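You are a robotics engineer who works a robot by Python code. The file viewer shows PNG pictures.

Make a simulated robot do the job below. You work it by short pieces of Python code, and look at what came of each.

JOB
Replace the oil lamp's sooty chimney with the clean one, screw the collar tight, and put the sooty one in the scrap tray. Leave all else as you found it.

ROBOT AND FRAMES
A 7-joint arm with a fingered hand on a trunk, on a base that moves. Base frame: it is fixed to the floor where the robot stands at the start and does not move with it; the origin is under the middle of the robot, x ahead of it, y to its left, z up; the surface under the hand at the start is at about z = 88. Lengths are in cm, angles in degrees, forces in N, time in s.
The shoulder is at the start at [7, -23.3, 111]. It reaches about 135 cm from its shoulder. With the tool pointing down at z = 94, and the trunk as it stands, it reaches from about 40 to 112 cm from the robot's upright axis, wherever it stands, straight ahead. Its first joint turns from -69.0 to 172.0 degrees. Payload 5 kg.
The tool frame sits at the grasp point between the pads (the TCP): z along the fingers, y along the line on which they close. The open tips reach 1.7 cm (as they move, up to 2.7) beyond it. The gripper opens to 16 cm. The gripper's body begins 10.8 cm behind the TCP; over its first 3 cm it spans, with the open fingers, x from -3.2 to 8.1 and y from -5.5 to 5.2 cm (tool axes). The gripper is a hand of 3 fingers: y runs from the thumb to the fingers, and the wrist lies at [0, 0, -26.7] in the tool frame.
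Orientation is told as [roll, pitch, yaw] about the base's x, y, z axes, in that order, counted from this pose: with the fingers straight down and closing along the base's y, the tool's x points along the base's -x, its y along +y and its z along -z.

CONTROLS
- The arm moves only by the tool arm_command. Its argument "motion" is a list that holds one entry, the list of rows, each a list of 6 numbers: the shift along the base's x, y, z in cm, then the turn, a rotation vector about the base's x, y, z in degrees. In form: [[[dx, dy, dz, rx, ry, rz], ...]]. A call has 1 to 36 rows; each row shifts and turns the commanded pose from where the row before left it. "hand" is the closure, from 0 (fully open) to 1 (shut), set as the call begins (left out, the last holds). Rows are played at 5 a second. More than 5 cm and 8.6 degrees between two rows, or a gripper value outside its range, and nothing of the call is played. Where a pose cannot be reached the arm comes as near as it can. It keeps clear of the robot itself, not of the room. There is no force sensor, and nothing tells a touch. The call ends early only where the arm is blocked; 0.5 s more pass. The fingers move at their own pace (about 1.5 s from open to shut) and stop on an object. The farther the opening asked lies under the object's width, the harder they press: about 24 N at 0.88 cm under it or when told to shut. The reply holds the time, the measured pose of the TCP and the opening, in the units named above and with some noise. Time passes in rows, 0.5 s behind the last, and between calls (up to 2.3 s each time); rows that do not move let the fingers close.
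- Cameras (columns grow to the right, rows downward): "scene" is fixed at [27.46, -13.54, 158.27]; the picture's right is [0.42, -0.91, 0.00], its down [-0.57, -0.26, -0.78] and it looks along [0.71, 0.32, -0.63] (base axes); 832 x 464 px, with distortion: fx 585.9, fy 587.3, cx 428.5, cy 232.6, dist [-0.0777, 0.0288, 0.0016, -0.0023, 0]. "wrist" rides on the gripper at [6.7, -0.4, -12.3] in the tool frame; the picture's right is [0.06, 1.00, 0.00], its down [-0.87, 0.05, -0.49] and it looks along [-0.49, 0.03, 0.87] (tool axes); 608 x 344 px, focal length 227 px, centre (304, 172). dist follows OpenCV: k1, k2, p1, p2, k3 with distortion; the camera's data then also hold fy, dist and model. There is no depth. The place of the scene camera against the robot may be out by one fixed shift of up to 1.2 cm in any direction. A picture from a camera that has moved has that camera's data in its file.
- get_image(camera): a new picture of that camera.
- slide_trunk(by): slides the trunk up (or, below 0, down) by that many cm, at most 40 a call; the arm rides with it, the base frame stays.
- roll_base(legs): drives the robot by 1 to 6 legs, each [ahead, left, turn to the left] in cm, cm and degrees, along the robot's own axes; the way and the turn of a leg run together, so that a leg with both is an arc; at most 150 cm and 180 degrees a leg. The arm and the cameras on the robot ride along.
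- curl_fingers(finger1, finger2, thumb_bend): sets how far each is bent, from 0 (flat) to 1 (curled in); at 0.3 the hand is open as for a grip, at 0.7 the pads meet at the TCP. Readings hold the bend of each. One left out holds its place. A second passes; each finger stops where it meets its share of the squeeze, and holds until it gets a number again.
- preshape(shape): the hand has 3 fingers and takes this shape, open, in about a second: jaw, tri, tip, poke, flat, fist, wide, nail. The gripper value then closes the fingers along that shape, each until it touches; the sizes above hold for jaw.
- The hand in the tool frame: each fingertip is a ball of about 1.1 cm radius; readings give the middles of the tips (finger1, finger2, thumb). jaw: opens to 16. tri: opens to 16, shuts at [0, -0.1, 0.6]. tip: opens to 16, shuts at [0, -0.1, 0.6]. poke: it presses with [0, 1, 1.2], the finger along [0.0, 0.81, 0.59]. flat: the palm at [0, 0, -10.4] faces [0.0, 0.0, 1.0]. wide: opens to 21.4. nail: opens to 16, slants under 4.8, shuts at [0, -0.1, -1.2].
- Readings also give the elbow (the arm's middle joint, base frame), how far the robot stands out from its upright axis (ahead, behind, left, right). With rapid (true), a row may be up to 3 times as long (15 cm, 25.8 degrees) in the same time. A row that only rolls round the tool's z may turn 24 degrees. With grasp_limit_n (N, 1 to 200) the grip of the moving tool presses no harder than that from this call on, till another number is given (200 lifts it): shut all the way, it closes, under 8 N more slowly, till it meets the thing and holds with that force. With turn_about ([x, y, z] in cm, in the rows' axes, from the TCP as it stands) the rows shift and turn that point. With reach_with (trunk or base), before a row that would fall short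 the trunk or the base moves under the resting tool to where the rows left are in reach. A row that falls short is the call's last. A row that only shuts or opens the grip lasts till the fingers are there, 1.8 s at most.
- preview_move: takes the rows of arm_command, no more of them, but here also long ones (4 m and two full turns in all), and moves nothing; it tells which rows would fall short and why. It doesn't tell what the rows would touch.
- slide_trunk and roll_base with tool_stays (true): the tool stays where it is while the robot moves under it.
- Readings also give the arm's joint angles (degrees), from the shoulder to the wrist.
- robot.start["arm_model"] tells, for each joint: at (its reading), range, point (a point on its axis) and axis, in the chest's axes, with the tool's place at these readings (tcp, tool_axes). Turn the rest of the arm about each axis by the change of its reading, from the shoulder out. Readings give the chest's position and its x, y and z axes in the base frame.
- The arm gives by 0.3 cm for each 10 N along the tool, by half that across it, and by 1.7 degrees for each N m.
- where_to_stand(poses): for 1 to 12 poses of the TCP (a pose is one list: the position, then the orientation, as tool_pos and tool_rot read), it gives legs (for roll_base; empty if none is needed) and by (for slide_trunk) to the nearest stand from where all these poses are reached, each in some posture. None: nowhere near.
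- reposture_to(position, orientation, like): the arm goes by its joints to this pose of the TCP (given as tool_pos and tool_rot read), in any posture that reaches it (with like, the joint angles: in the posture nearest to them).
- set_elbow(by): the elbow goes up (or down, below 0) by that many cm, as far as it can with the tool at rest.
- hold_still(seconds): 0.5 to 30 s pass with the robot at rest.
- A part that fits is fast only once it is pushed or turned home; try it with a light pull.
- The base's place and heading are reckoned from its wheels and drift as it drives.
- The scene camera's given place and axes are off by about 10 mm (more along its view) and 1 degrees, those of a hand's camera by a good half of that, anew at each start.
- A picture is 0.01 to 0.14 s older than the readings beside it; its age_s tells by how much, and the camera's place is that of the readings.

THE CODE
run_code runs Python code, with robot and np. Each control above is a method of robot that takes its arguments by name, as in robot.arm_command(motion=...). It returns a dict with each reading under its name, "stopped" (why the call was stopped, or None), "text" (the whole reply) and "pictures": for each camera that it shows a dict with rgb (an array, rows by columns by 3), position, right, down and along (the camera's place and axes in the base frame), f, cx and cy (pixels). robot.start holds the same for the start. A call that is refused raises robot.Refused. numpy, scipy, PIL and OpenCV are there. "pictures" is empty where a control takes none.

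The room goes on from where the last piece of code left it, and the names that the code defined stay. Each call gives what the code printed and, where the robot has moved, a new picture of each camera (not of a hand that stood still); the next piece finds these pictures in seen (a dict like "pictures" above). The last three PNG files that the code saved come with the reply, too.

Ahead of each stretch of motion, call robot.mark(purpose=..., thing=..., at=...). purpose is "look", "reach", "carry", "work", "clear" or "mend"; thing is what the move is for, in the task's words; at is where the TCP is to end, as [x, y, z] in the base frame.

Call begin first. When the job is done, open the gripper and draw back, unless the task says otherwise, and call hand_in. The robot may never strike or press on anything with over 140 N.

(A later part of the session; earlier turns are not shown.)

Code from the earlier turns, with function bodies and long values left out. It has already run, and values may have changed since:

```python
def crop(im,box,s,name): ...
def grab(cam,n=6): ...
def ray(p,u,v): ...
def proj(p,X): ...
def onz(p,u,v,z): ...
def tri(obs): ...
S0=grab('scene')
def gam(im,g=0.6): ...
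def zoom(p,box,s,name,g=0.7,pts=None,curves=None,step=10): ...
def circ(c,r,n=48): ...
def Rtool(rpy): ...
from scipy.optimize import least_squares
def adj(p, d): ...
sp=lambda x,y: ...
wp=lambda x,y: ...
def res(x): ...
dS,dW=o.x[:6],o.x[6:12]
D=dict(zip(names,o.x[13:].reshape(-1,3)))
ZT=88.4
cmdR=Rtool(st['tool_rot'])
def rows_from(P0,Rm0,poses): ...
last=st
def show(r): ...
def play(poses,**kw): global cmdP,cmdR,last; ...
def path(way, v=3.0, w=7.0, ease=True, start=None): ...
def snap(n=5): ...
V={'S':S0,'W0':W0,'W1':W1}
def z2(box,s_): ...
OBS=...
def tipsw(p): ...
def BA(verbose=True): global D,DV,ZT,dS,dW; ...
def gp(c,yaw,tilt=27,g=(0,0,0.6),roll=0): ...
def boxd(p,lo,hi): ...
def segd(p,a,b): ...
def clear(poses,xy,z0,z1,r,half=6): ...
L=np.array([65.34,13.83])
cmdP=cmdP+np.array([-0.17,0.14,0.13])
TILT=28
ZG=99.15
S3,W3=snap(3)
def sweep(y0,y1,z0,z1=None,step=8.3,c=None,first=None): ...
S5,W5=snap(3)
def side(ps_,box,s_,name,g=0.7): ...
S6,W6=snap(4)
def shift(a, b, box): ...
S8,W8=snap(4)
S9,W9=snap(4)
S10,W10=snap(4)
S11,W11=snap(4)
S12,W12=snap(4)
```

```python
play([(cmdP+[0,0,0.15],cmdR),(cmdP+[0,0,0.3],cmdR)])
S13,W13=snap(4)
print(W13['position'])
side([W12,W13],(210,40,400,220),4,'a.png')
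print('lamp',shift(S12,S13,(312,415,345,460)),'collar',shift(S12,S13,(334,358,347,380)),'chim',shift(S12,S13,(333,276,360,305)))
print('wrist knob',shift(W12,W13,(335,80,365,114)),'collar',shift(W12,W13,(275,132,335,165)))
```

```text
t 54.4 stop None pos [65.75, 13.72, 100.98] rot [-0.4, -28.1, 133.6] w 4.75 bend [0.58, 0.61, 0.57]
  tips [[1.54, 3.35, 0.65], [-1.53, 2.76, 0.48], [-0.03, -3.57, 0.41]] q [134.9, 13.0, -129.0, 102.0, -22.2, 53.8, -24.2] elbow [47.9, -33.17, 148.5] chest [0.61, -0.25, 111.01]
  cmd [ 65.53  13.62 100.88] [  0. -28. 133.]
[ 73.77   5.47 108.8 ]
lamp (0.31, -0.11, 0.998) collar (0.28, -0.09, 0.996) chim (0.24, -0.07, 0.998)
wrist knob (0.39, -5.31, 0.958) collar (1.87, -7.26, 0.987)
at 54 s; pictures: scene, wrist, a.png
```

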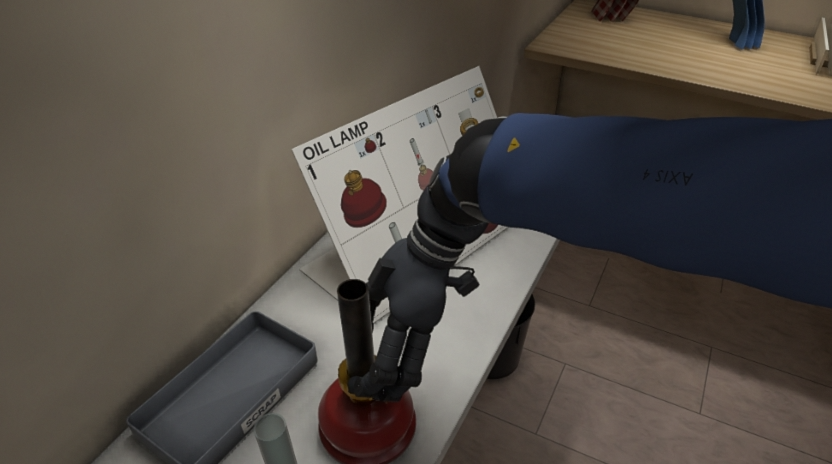

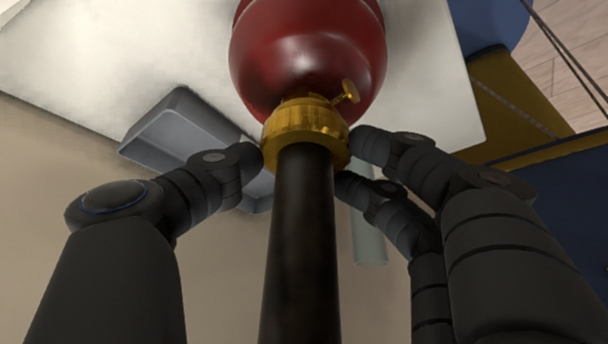

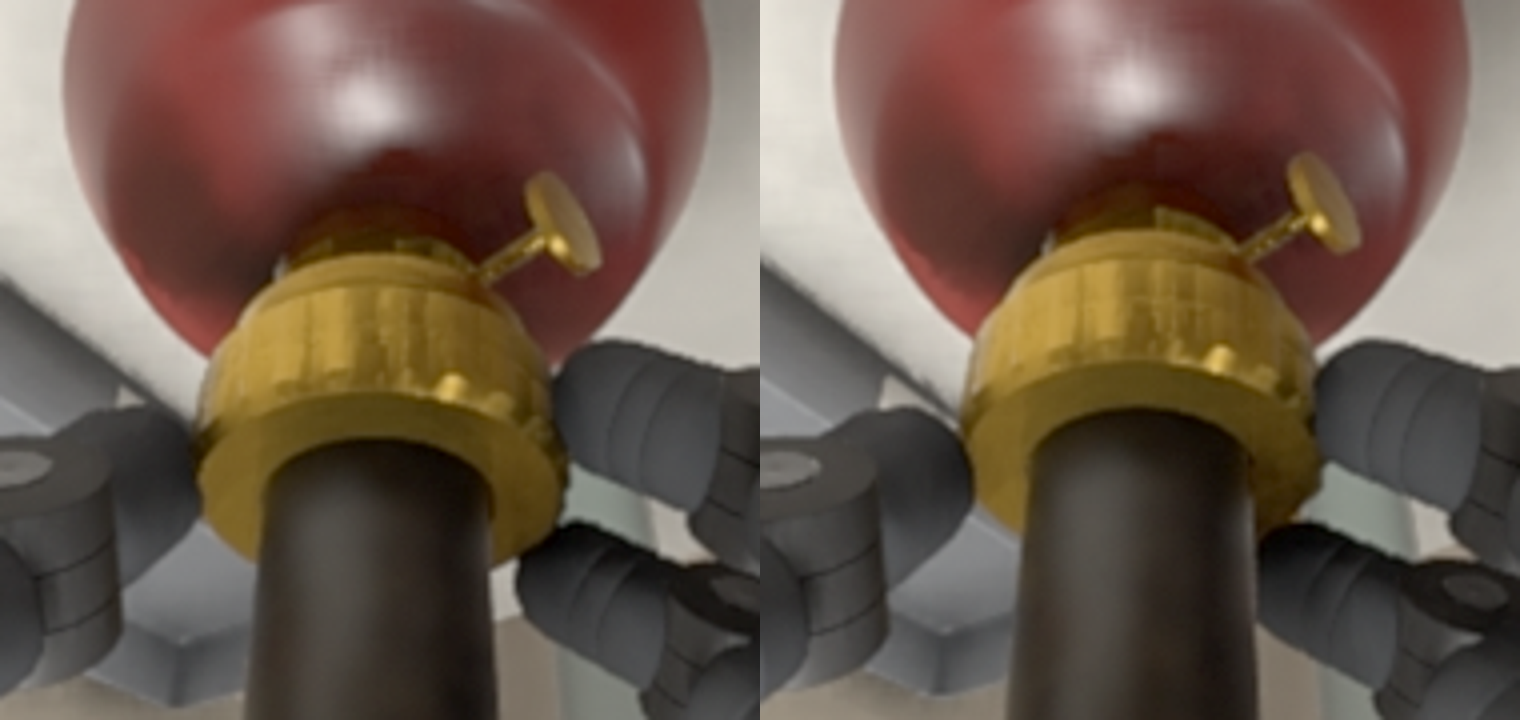

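```python
play([(cmdP,cmdR)],hand=0.48)
play(sweep(133,-52,ZG+1.1,ZG+0.45))
S14,W14=snap(4)
play([(cmdP,cmdR)],hand=1.0)
print(tipsw({'st':last}).round(2))
play(sweep(-52,133,ZG+0.45,ZG+0.75)+[gp([*L,ZG+1.0],133,TILT)])
print(tipsw({'st':last}).round(2))
S15,W15=snap(4)
print(W15['position'])
side([W12,W15],(210,40,400,220),4,'a.png')
side([W8,W14],(210,40,400,220),4,'b.png')
print('lamp',shift(S13,S15,(312,415,345,460)),'collar',shift(S13,S15,(334,358,347,380)),'chim',shift(S13,S15,(333,276,360,305)))
print('wrist knob',shift(W12,W15,(335,80,365,114)),'collar',shift(W12,W15,(275,132,335,165)))
```

```text
t 55.8 stop None pos [65.66, 13.72, 101.07] rot [-0.1, -28.0, 133.3] w 8.27 bend [0.5, 0.5, 0.49]
  tips [[1.45, 5.12, 0.61], [-1.56, 5.07, 0.6], [-0.01, -5.36, 0.52]] q [134.9, 12.9, -129.0, 102.0, -22.3, 53.9, -23.9] elbow [47.96, -32.92, 148.47] chest [0.53, -0.24, 110.91]
  cmd [ 65.53  13.62 100.88] [  0. -28. 133.]
t 61.1 stop None pos [65.03, 14.15, 100.29] rot [-0.1, -28.1, -51.8] w 8.3 bend [0.49, 0.49, 0.49]
  tips [[1.51, 5.15, 0.65], [-1.47, 5.26, 0.58], [-0.01, -5.36, 0.52]] q [142.1, -11.3, -118.8, 103.1, -71.5, 31.9, 152.1] elbow [42.08, -9.09, 153.08] chest [0.38, -0.03, 110.93]
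  cmd [ 65.17  14.05 100.13] [  0. -28. -52.]
t 63.2 stop None pos [65.19, 14.22, 100.09] rot [0.0, -28.2, -51.6] w 5.11 bend [0.58, 0.58, 0.57]
  tips [[1.59, 3.49, 0.63], [-1.48, 3.49, 0.61], [-0.01, -3.67, 0.33]] q [142.0, -11.2, -118.7, 103.3, -71.4, 31.7, 152.2] elbow [41.84, -8.84, 152.85] chest [0.38, -0.06, 110.93]
  cmd [ 65.17  14.05 100.13] [  0. -28. -52.]
[[ 67.24  17.25  98.78]
 [ 68.91  15.14 100.25]
 [ 62.42  11.81  99.8 ]]
t 68.5 stop None pos [65.46, 13.77, 100.75] rot [-0.2, -28.3, 133.2] w 5.04 bend [0.58, 0.58, 0.57]
  tips [[1.49, 3.45, 0.61], [-1.48, 3.49, 0.61], [-0.01, -3.67, 0.33]] q [134.9, 13.0, -129.3, 102.2, -21.5, 53.6, -23.5] elbow [47.88, -33.41, 148.24] chest [0.59, -0.15, 110.85]
  cmd [ 65.53  13.62 100.68] [  0. -28. 133.]
[[ 63.64  10.67  99.5 ]
 [ 61.82  12.55 100.9 ]
 [ 68.03  16.4  100.48]]
[ 73.75   5.5  108.51]
lamp (0.0, 0.0, 1.0) collar (-0.57, -2.74, 0.98) chim (-0.4, 0.68, 0.994)
wrist knob (-1.5, -4.19, 0.958) collar (2.37, 1.66, 0.854)
at 69 s; pictures: scene, wrist, a.png, b.png
```

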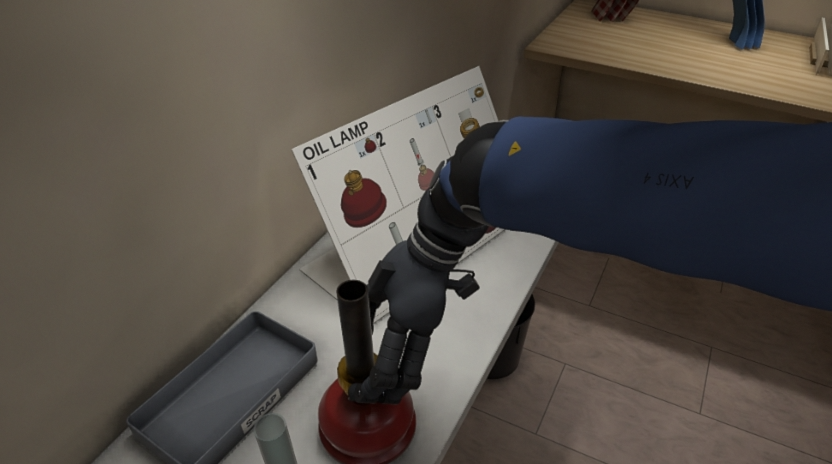

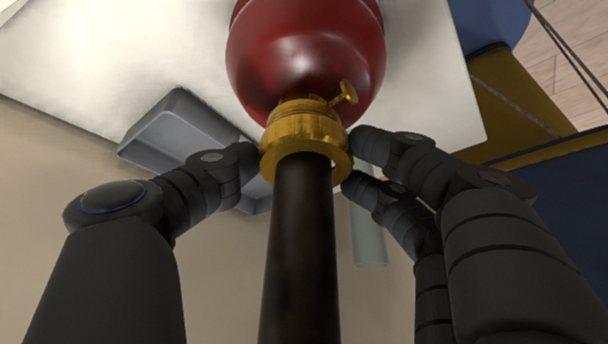

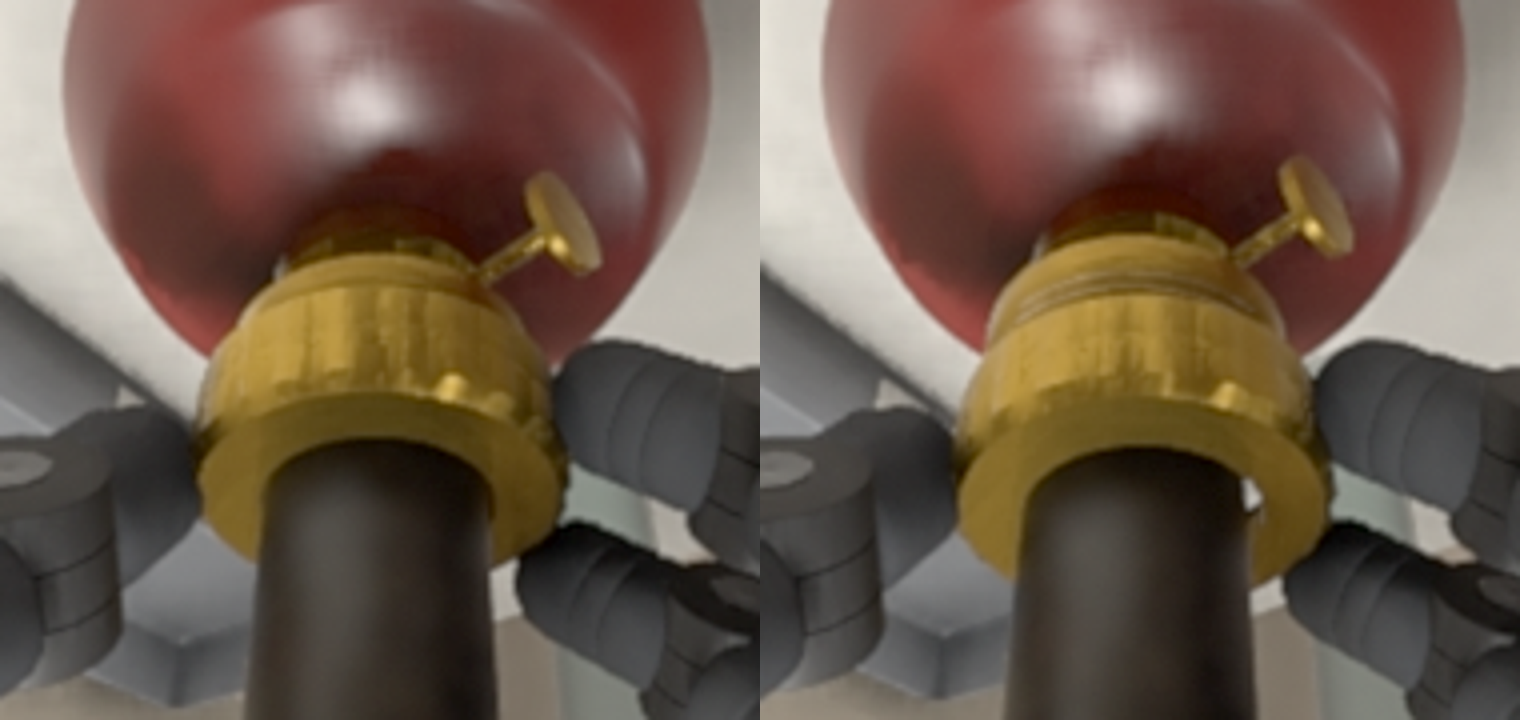

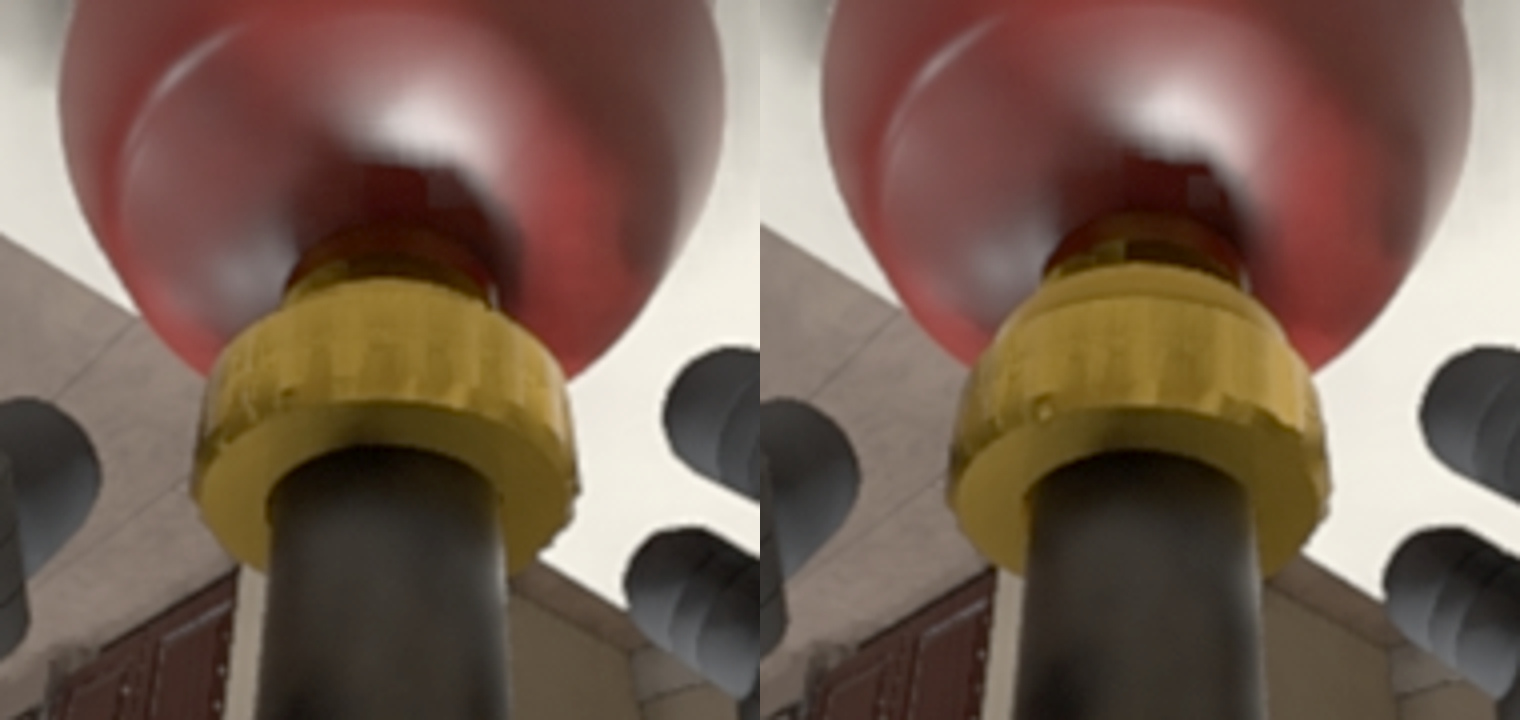

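```python
robot.mark(purpose='carry',thing='collar',at=[65.6,13.7,117.5])
P0=cmdP+[0.1,0.08,0]
print(robot.preview_move(motion=[[[0,0,4,0,0,0]]*5])['text'])
play([(P0+[0,0,dz],cmdR) for dz in (0.3,0.9,1.6,2.4,3.0)])
S16,W16=snap(4)
side([W15,W16],(210,20,400,220),4,'a.png')
side([S15,S16],(290,250,440,444),5,'b.png')
print('lamp',shift(S13,S16,(312,415,345,460)),'chim',shift(S13,S16,(333,276,360,305)))
```

```text
every row is in reach
fingertips at the last pose, as now bent (base frame): [[63.8, 10.6, 119.5], [61.9, 12.5, 120.9], [68.1, 16.4, 120.4]]
t 70.0 stop None pos [65.7, 13.97, 103.79] rot [-0.2, -28.3, 133.1] w 5.04 bend [0.58, 0.58, 0.57]
  tips [[1.49, 3.45, 0.61], [-1.48, 3.49, 0.61], [-0.01, -3.67, 0.33]] q [136.3, 13.2, -128.2, 101.0, -22.4, 56.2, -23.0] elbow [47.05, -33.28, 149.48] chest [0.59, -0.14, 110.85]
  cmd [ 65.63  13.7  103.68] [  0. -28. 133.]
lamp (0.02, 0.01, 0.999) chim (-0.87, -0.22, 0.903)
at 70 s; pictures: scene, wrist, a.png, b.png
```

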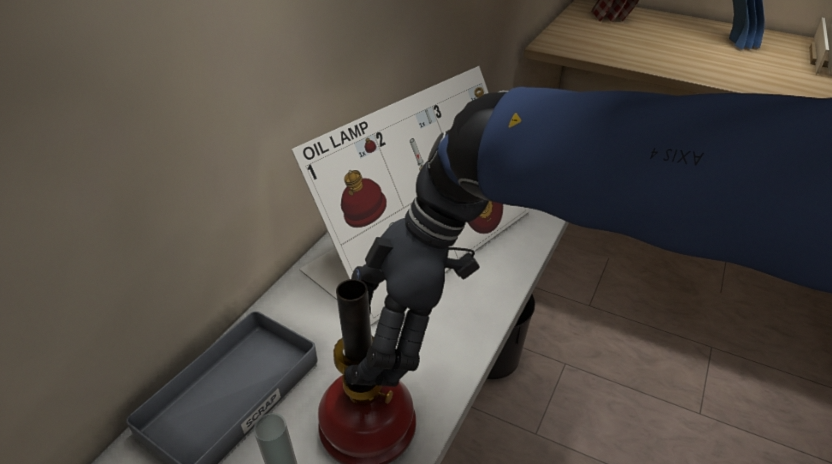

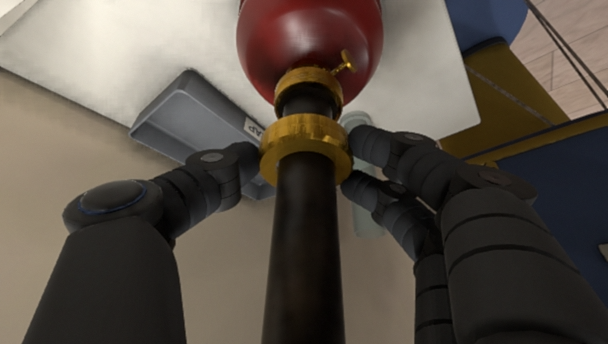

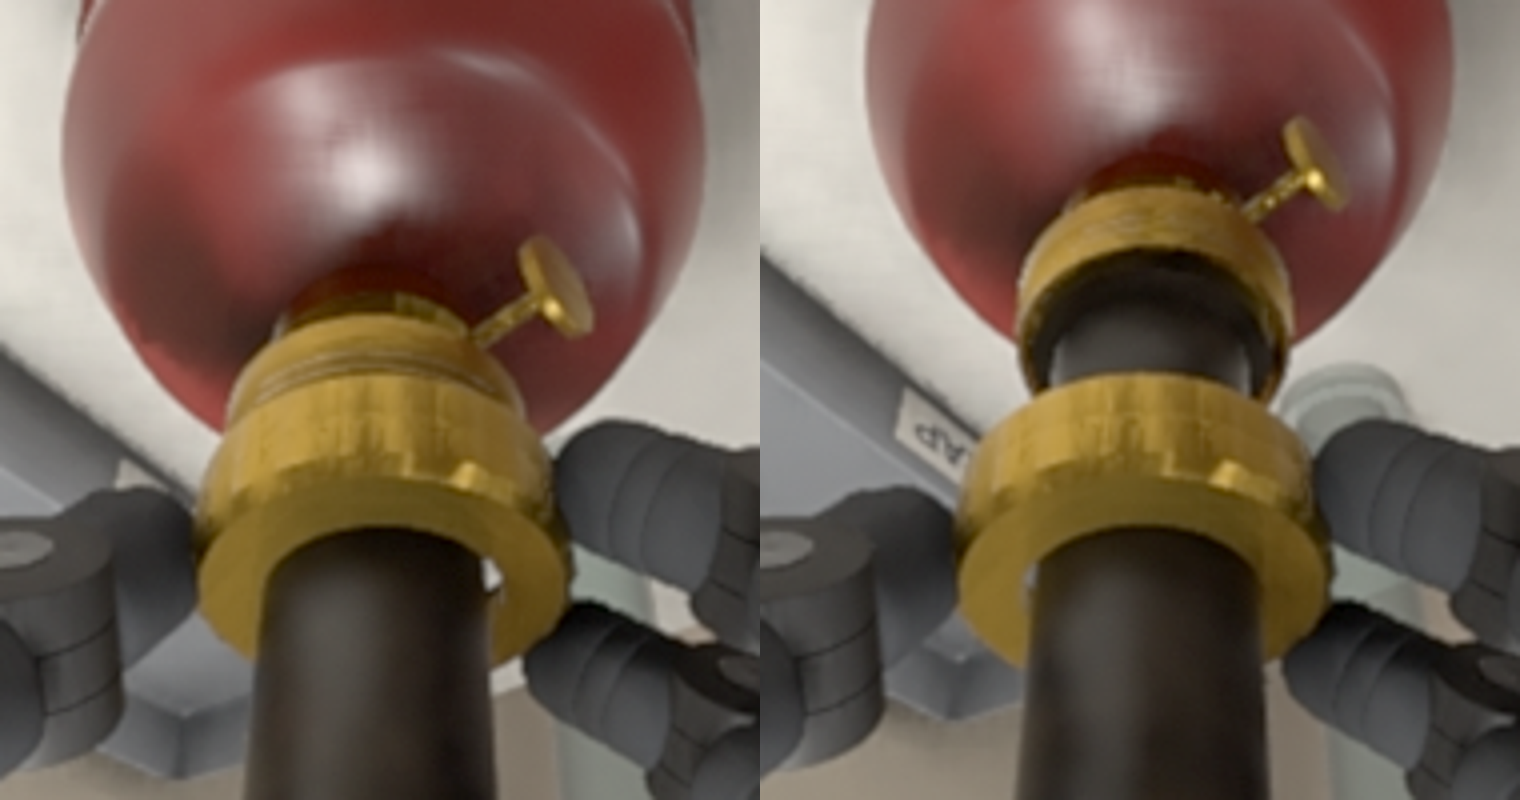

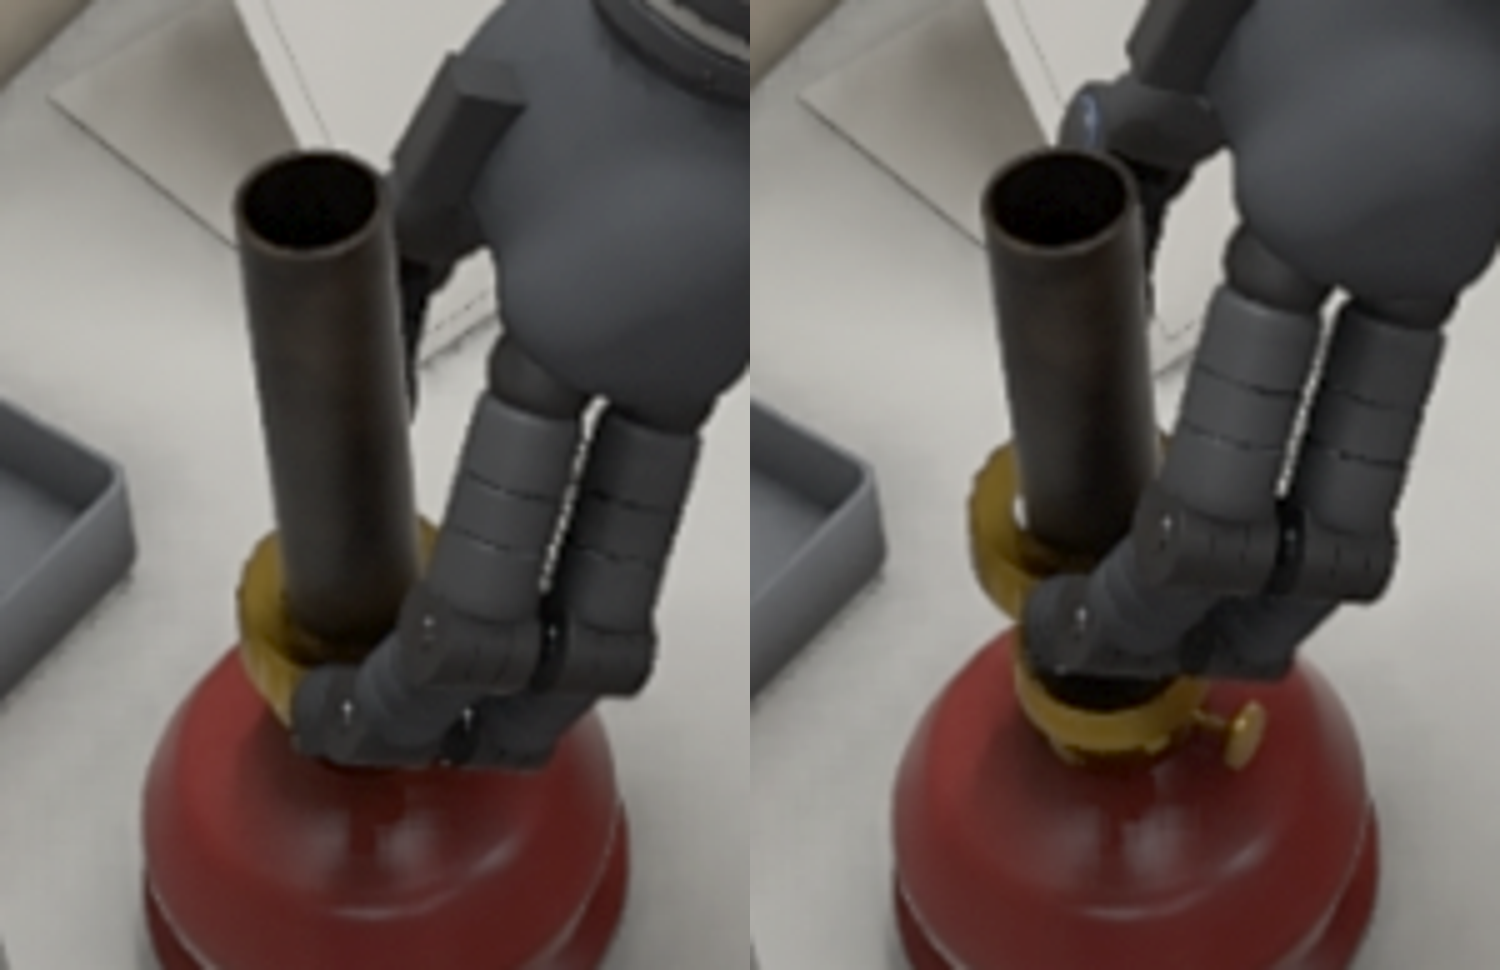

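```python
P1=np.array([65.58,13.6,0])
play([(P1+[0,0,z],cmdR) for z in (104.5,106,107.7,109.4,111.1,112.8,114.3,115.6,116.4)])
S17,W17=snap(4)
zoom(W17,(210,20,400,220),5,'a.png')
zoom(S17,(290,200,440,444),4.5,'b.png')
print('lamp',shift(S13,S17,(312,415,345,460)))
```

```text
t 72.1 stop None pos [65.63, 13.58, 116.63] rot [-0.3, -28.2, 133.0] w 5.04 bend [0.58, 0.58, 0.57]
  tips [[1.49, 3.45, 0.61], [-1.48, 3.49, 0.61], [-0.01, -3.67, 0.33]] q [142.9, 13.9, -125.9, 95.4, -23.8, 67.3, -21.0] elbow [42.05, -33.6, 153.59] chest [0.54, -0.15, 110.87]
  cmd [ 65.58  13.6  116.4 ] [  0. -28. 133.]
lamp (0.05, 0.03, 0.999)
at 72 s; pictures: scene, wrist, a.png, b.png
```

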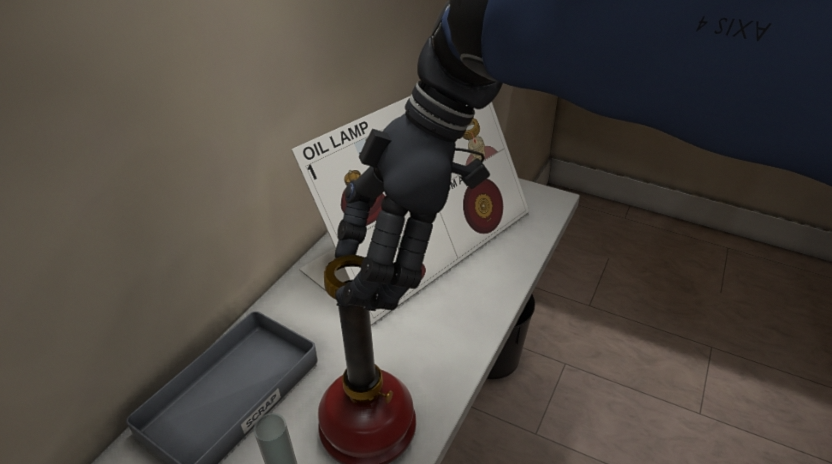

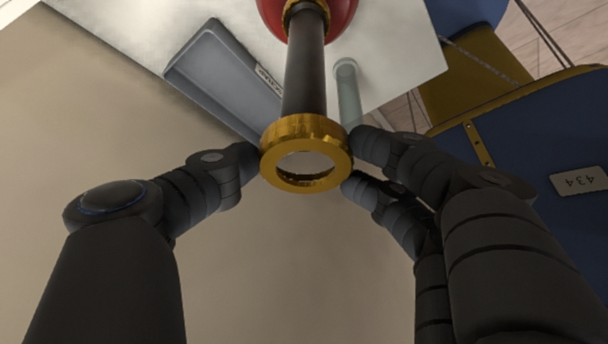

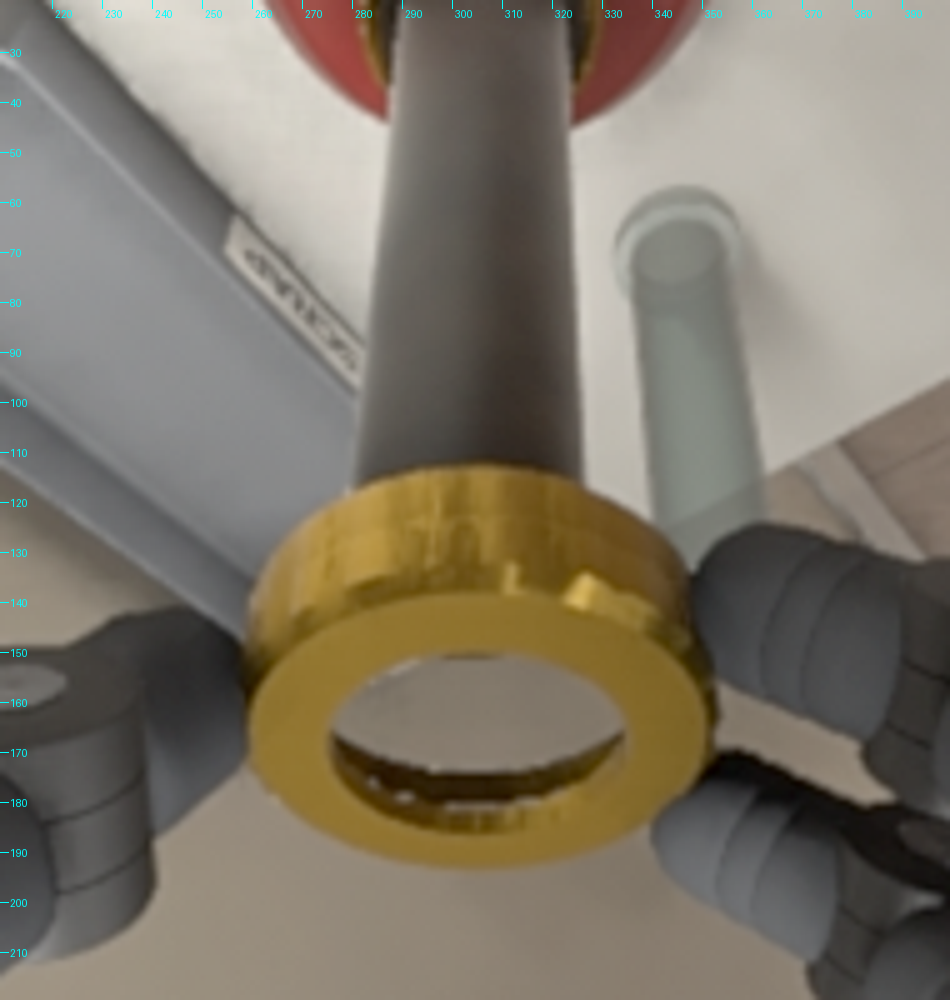

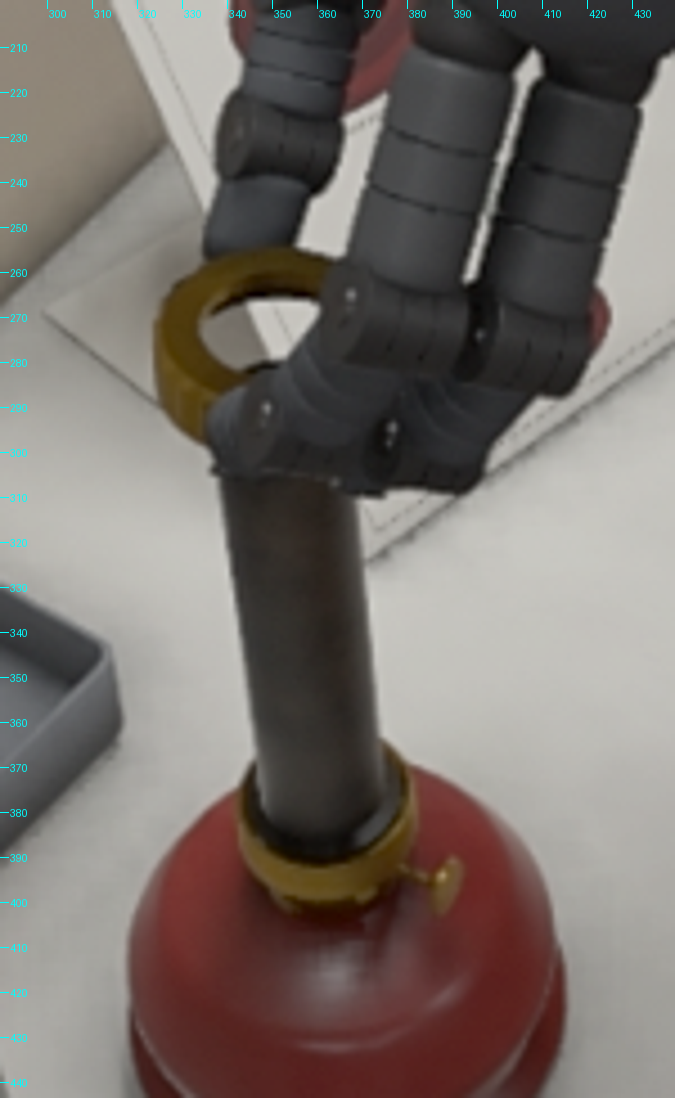

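```python
from scipy.ndimage import map_coordinates, gaussian_filter
def circ3(c,n,r,t):
    n=np.array(n,float);n/=np.linalg.norm(n);a=np.cross([0,1.,0],n);a/=np.linalg.norm(a);b=np.cross(n,a)
    return np.array(c)+r*(np.cos(t)[:,None]*a+np.sin(t)[:,None]*b)
TT=np.linspace(0,2*np.pi,360)
def cdist(p,c,n,r,uv):
    q=proj(p,circ3(c,n,r,TT)); uv=np.atleast_2d(np.array(uv,float))
    i=np.argmin(((uv[:,None]-q[None,:-1])**2).sum(2),1); t=q[i+1]-q[i]; t/=np.linalg.norm(t,axis=1)[:,None]
    d=uv-q[i]; return d[:,0]*t[:,1]-d[:,1]*t[:,0]
def snapedge(p,uv,nrm,half=2.0):
    im=gaussian_filter(p['rgb'].astype(float),(0.6,0.6,0)); out=[]
    ss=np.linspace(-half-0.5,half+0.5,int(20*(half+.5))+1)
    for a,n in zip(uv,nrm):
        pr=np.stack([map_coordinates(im[...,k],[a[1]+ss*n[1],a[0]+ss*n[0]],order=1,mode='nearest') for k in range(3)],1)
        g=np.linalg.norm(pr[10:]-pr[:-10],axis=1); g=gaussian_filter(g,2); j=g.argmax(); out.append(a+n*ss[5+j])
    return np.array(out)
def cedges(p,c,n,r,keep,half=2.0,m=72):
    t=np.linspace(0,2*np.pi,m,endpoint=False); q=proj(p,circ3(c,n,r,t)); q2=proj(p,circ3(c,n,r,t+0.01))
    tg=q2-q;tg/=np.linalg.norm(tg,axis=1)[:,None]; nr=np.stack([tg[:,1],-tg[:,0]],1)
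    k=np.array([keep(u,v) for u,v in q]); return snapedge(p,q[k],nr[k],half)
q=z2((210,20),5); qs=z2((290,200),4.5)
w=adj(W17,dW); s=adj(S17,dS)
outer=[q(*a) for a in[(249,730),(270,792),(340,842),(480,869),(600,848),(650,822),(711,730),(480,592),(380,606),(600,612)]]
hole=[q(*a) for a in[(329,735),(360,795),(480,833),(590,800),(629,735),(590,680),(480,651),(370,680)]]
bot=[q(*a) for a in[(480,464),(380,479),(580,482),(300,530),(660,535)]]
souter=[qs(*a) for a in[(154,335),(185,283),(230,257),(285,247),(325,257)]]
shole=[qs(*a) for a in[(198,330),(205,352),(225,367)]]
def res(x):
    c=x[:3];n=np.array([x[3],x[4],1]);n=n/np.linalg.norm(n)
    return np.r_[cdist(w,c,n,x[5],outer),cdist(w,c,n,x[6],hole),cdist(w,c-n*x[7],n,x[5],bot),cdist(s,c,n,x[5],souter)*0.7,cdist(s,c,n,x[6],shole)*0.7]
o=least_squares(res,[65.35,13.8,116.7,0,0,2.7,1.8,1.9]); print(o.x.round(3),o.fun.round(1))
Rt=Rtool(W17['st']['tool_rot']); print('in tool',((o.x[:3]-W17['st']['tool_pos'])@Rt).round(2),'tips',tipsw(W17).round(2))
COL=o.x.copy()
print('table left corner',onz(w,447,69,ZT).round(1),onz(w,370,112,ZT).round(1),onz(w,424,1,ZT).round(1))
print('clean base',onz(w,345,69.5,ZT+0.2).round(2), 'wall',onz(w,80,25,ZT).round(1),onz(w,160,78,ZT).round(1))
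```

```text
[ 65.357  13.866 116.639   0.035  -0.061   2.745   1.811   1.995] [-0.3 -0.9 -0.5 -0.2 -0.1 -0.  -0.5  0.3  0.4  0.1 -0.2  0.2 -0.2  0.5
 -0.1 -0.2 -0.2 -0.   0.2 -0.3  0.2 -0.4  0.2  0.3  1.9  1.4  0.6  0.8
  0.9 -0.1 -0.4]
in tool [-0.35  0.01  0.18] tips [[ 63.8   10.49 115.37]
 [ 61.99  12.37 116.78]
 [ 68.21  16.2  116.36]]
table left corner [40.9  4.9 88.4] [41.1 19.3 88.4] [53.6  4.1 88.4]
clean base [52.61 17.48 88.57] wall [85.2 42.3 88.4] [73.8 43.1 88.4]
at 72 s; pictures: none, as the robot has not moved
```

```python
robot.mark(purpose='carry',thing='collar',at=[81.5,9.5,90.6])
Rp=Rtool([0,-23.5,133])
way=[(np.array([67.5,12.9,117.3]),cmdR),(np.array([75,10.8,115.5]),Rtool([0,-27,133])),(np.array([80.5,9.7,105]),Rtool([0,-24.5,133])),(np.array([81.5,9.5,92.0]),Rp)]
ps=path(way,v=3.3)
print(len(ps),clear(ps[2:],L,99.5,113.85,1.67,half=3.6),robot.preview_move(motion=[rows_from(cmdP,cmdR,ps)])['text'])
play(ps)
S18,W18=snap(4)
print(tipsw(W18).round(2))
zoom(W18,(190,60,420,240),5,'a.png')
zoom(S18,(340,260,520,440),5,'b.png')
```

```text
12 {'palm': 13.61, 'cam': 17.18, 'fing': 3.54} every row is in reach
fingertips at the last pose, as now bent (base frame): [[79.8, 6.4, 90.9], [77.8, 8.4, 92.1], [84.1, 12.2, 91.7]]
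t 75.1 stop None pos [81.53, 9.68, 92.08] rot [-0.2, -23.8, 133.3] w 4.98 bend [0.58, 0.58, 0.57]
  tips [[1.49, 3.45, 0.61], [-1.48, 3.49, 0.61], [-0.01, -3.67, 0.33]] q [123.8, 7.9, -133.5, 82.3, -34.6, 56.8, -44.2] elbow [54.76, -28.25, 140.0] chest [0.53, -0.19, 110.98]
  cmd [81.5  9.5 92. ] [  0.  -23.5 133. ]
[[79.78  6.51 90.91]
 [77.89  8.46 92.11]
 [84.11 12.3  91.79]]
at 75 s; pictures: scene, wrist, a.png, b.png
```

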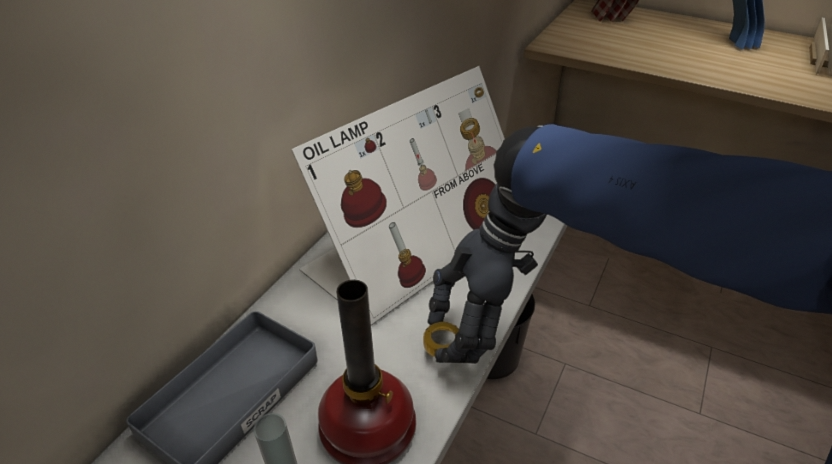

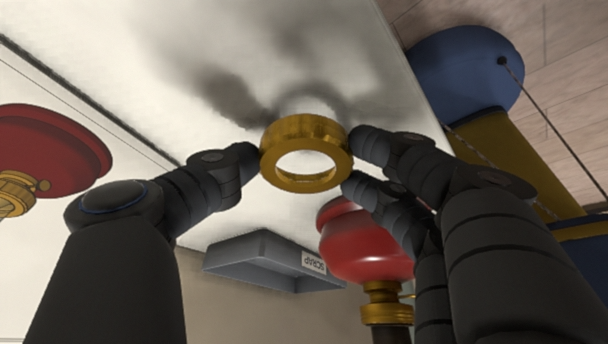

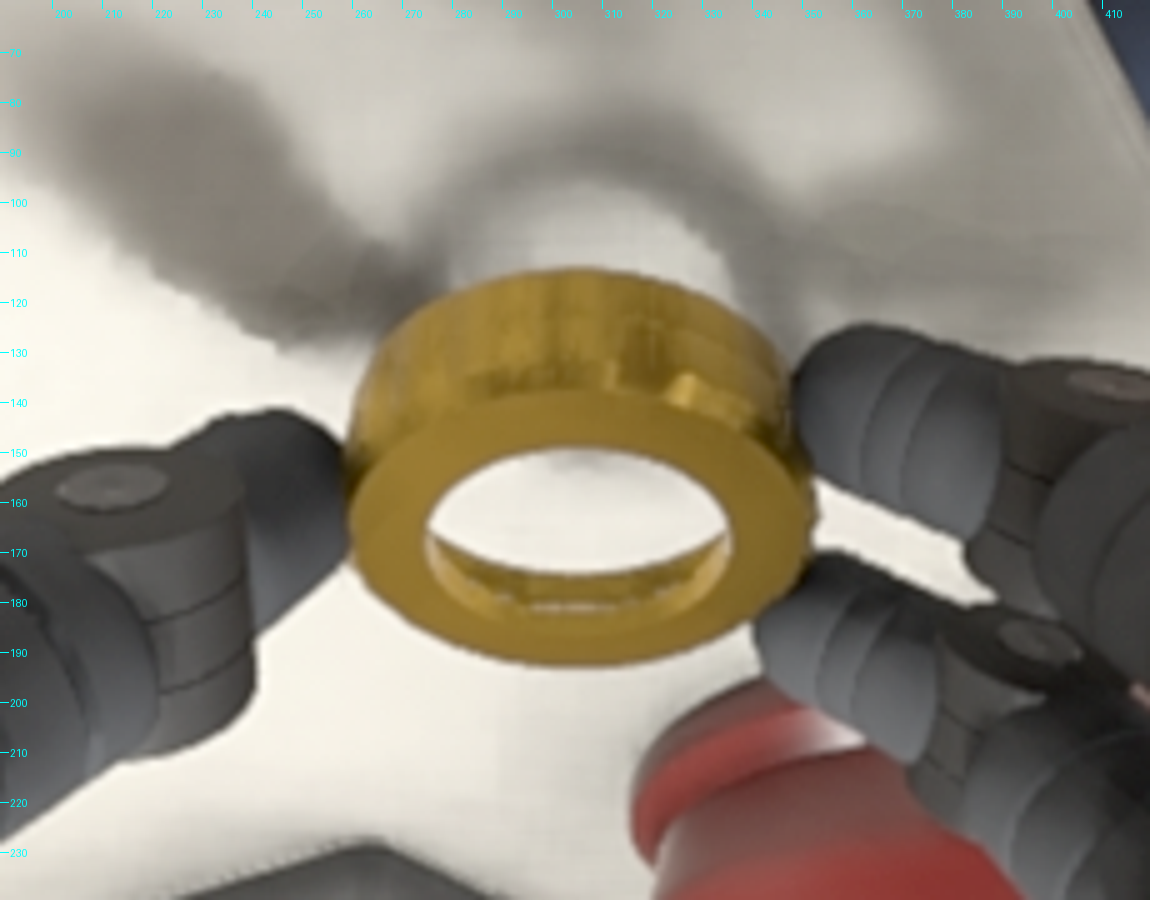

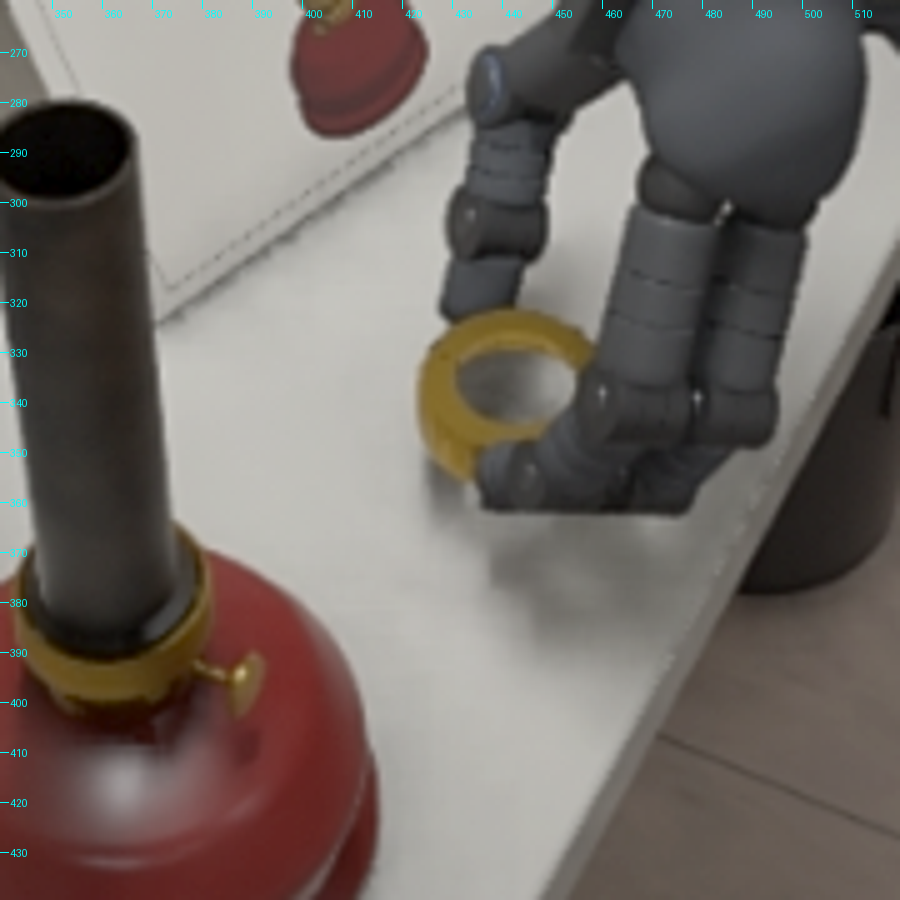

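```python
zoom(W18,(130,150,430,344),4,'a.png')
zoom(W18,(360,0,480,140),6,'b.png')
w=adj(W18,dW); s=adj(S18,dS)
print(proj(w,[D['cardc'],D['t1'],D['t2'],D['knob']]).round(1))
# front top edge in scene
e=snapedge(S0,np.array([[437,463.],[468,405],[500,345],[530,290],[560,232]]),np.array([[0.88,0.47]]*5),3)
print(e.round(1)); E=np.array([onz(s,u,v,ZT) for u,v in e]); print(E.round(2))
cf=np.polyfit(E[:,0],E[:,1],1)
ln=np.array([[x,np.polyval(cf,x),ZT] for x in np.arange(60,90,1.)])
zoom(W18,(360,0,480,140),6,'b.png',curves=[proj(w,ln)])
zoom(W18,(130,150,430,344),4,'a.png',pts=proj(w,[D['cardc'],D['t1'],D['t2'],D['knob']]))
```

```text
[[214.4 190.2]
 [262.6 258.7]
 [205.  271.3]
 [426.5 296.4]]
[[434.5 461.7]
 [466.5 404.2]
 [498.9 344.4]
 [528.6 289.2]
 [559.6 231.8]]
[[ 63.99   3.04  88.37]
 [ 73.88   2.61  88.37]
 [ 86.08   2.15  88.37]
 [ 99.72   1.65  88.37]
 [117.34   0.94  88.37]]
at 75 s; pictures: b.png, a.png
```

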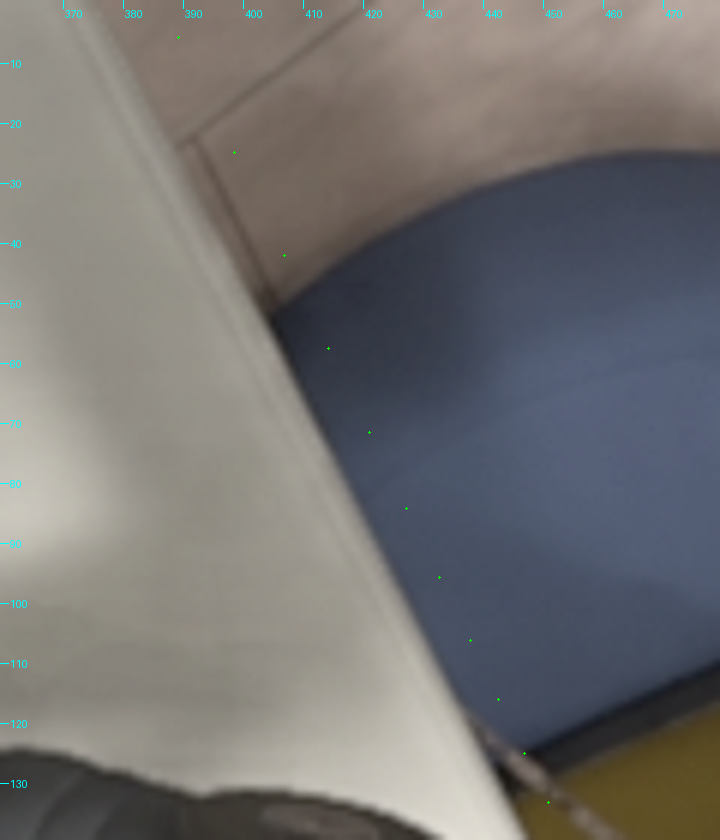

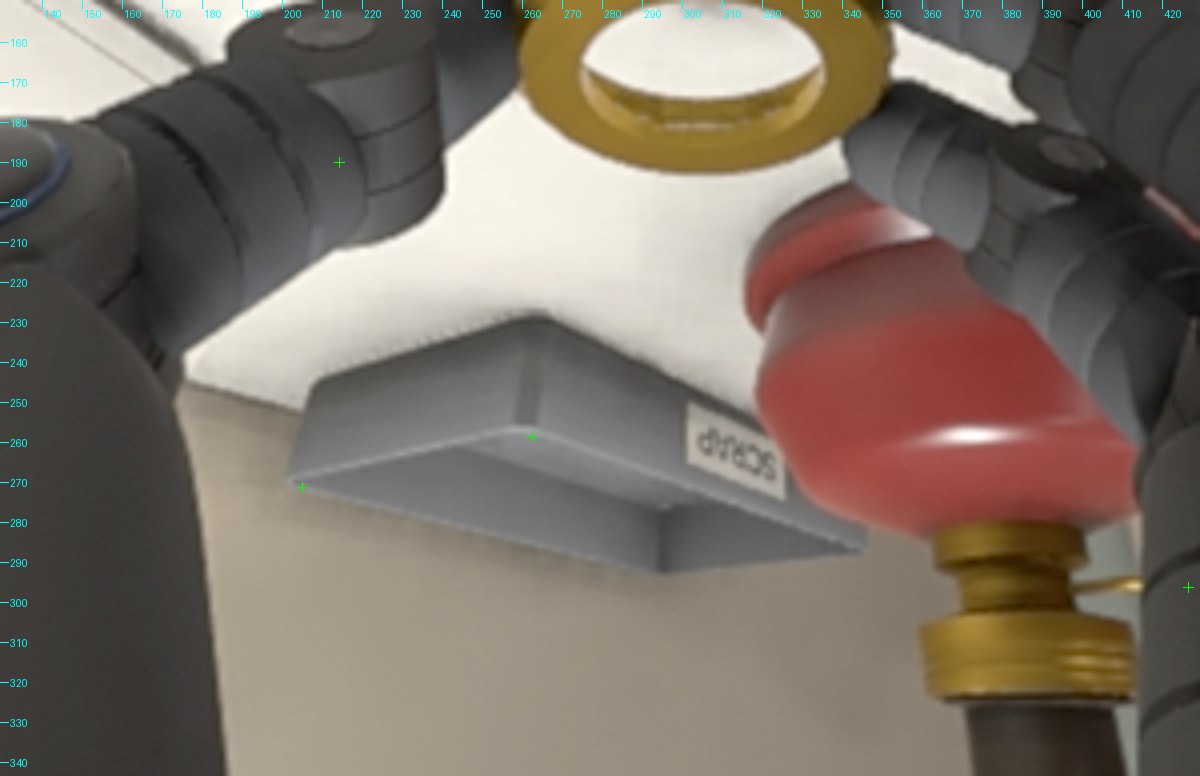

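```python
V['W18']=W18;V['W17']=W17;V['W6']=W6;V['W3']=W3;V['W5']=W5
OBS=[o_ for o_ in OBS if o_[1] not in('t1','t2')]
# tray rim corners (middle of the rim at the rounded corner)
OBS+=[('S','t1',313.6,343.2,0.8),('S','t2',254.5,312,0.8),('W0','t1',344.3,114.2,1.0),('W0','t2',405.5,124.8,1.0),('W1','t1',356.8,143.5,1.0),
      ('W18','t1',260.8,256.3,0.8),('W18','t2',202.3,270,1.0),('W18','t3',295,292.3,1.0),('S','t3',128,422,1.0),
      ('W17','t2',163.5,76,1.2),('W17','cleanb',345,68.5,0.8),
      ('W2','knob',262.3,127,0.8),('W6','knob',349.3,97.3,1.2),('W5','knob',252.3,135.5,1.5),
      ('W2','collar',304.2,144.5,1.0)]
OBS=[o_ for o_ in OBS if not(o_[1]=='collar' and o_[0]=='W2')]
BA()
zoom(W17,(140,0,300,140),6,'a.png',pts=proj(DV['W17'],[D['t1'],D['t2'],D['t3']]))
w=DV['W18'];s=DV['S']
for zt in (87.6,87.8,88,88.2,88.4):
    E=np.array([onz(s,u,v,zt) for u,v in e]);cf=np.polyfit(E[:,0],E[:,1],1)
    F=np.array([onz(w,u,v,zt) for u,v in[(372,0),(394.5,43),(416,85)]]); G=np.array([onz(DV['W1'],u,v,zt) for u,v in[(217.5,0),(226,67),(248,219)]])
    print(zt,(F[:,1]-np.polyval(cf,F[:,0])).round(2),(G[:,1]-np.polyval(cf,G[:,0])).round(2))
```

```text
dS [ 0.17 -0.26  0.01 -0.46 -0.39 -0.05] dW [ 0.09  0.69  0.51 -0.1   0.07  0.69] ZT 88.13 cost 16.6
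  above [111.45  14.86  94.08]
  cardc [81.49 22.44 88.11]
  cardf [87.52 40.4  88.16]
  cardt [ 86.16  36.37 114.64]
  clean [ 52.27  17.33 103.5 ]
  cleanb [52.27 17.33 88.13]
  collar [65.38 13.93 99.29]
  knob [65.31 10.23 96.68]
  t1 [71.71 26.32 91.83]
  t2 [73.21 38.41 91.82]
  t3 [50.07 41.56 91.58]
  tab [131.2    0.61  88.12]
  top [ 65.39  13.95 113.73]
  res W5 knob [-0.6 -2.5]
  resK S (400, 236) [ 0.8 -2.3]
87.6 [0.16 0.16 0.17] [ 0.3   0.02 -0.34]
87.8 [0.21 0.21 0.22] [ 0.41  0.13 -0.23]
88 [0.26 0.25 0.27] [ 0.52  0.24 -0.11]
88.2 [0.31 0.3  0.32] [ 0.63  0.36 -0.  ]
88.4 [0.36 0.35 0.36] [0.73 0.47 0.11]
at 75 s; pictures: a.png
```

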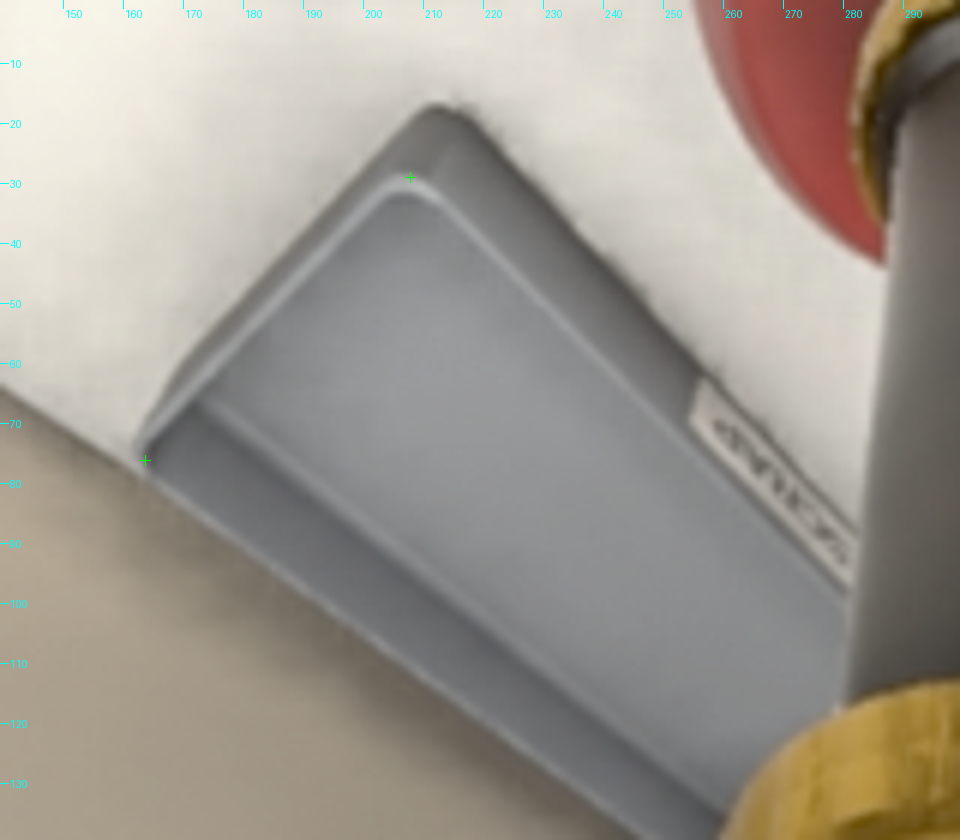

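```python
play([(cmdP+[0,0,-dz],cmdR) for dz in (0.7,1.3,1.65,1.85)])
S19,W19=snap(3)
print(tipsw(W19).round(2))
robot.mark(purpose='clear',thing='collar',at=[81.5,9.5,90.2])
play([(cmdP,cmdR)],hand=0.5)
S20,W20=snap(3)
side([W18,W19,W20],(220,80,390,220),3,'a.png')
side([S19,S20],(400,300,500,390),7,'b.png')
```

```text
t 76.1 stop None pos [81.39, 9.63, 90.57] rot [0.2, -23.6, 133.1] w 5.0 bend [0.58, 0.58, 0.57]
  tips [[1.49, 3.45, 0.61], [-1.48, 3.49, 0.61], [-0.01, -3.67, 0.33]] q [121.3, 8.7, -130.5, 81.8, -40.3, 54.7, -47.8] elbow [55.95, -28.73, 137.99] chest [0.66, -0.13, 111.13]
  cmd [81.5   9.5  90.15] [  0.  -23.5 133. ]
[[79.64  6.45 89.43]
 [77.75  8.41 90.61]
 [83.97 12.24 90.26]]
t 77.8 stop None pos [81.49, 9.53, 90.42] rot [0.4, -23.4, 133.1] w 8.21 bend [0.47, 0.5, 0.5]
  tips [[1.53, 5.68, 0.63], [-1.54, 4.94, 0.57], [-0.05, -5.17, 0.42]] q [121.4, 8.4, -130.7, 81.5, -40.4, 55.0, -47.9] elbow [56.11, -29.02, 138.14] chest [0.69, -0.11, 111.11]
  cmd [81.5   9.5  90.15] [  0.  -23.5 133. ]
at 78 s; pictures: scene, wrist, a.png, b.png
```

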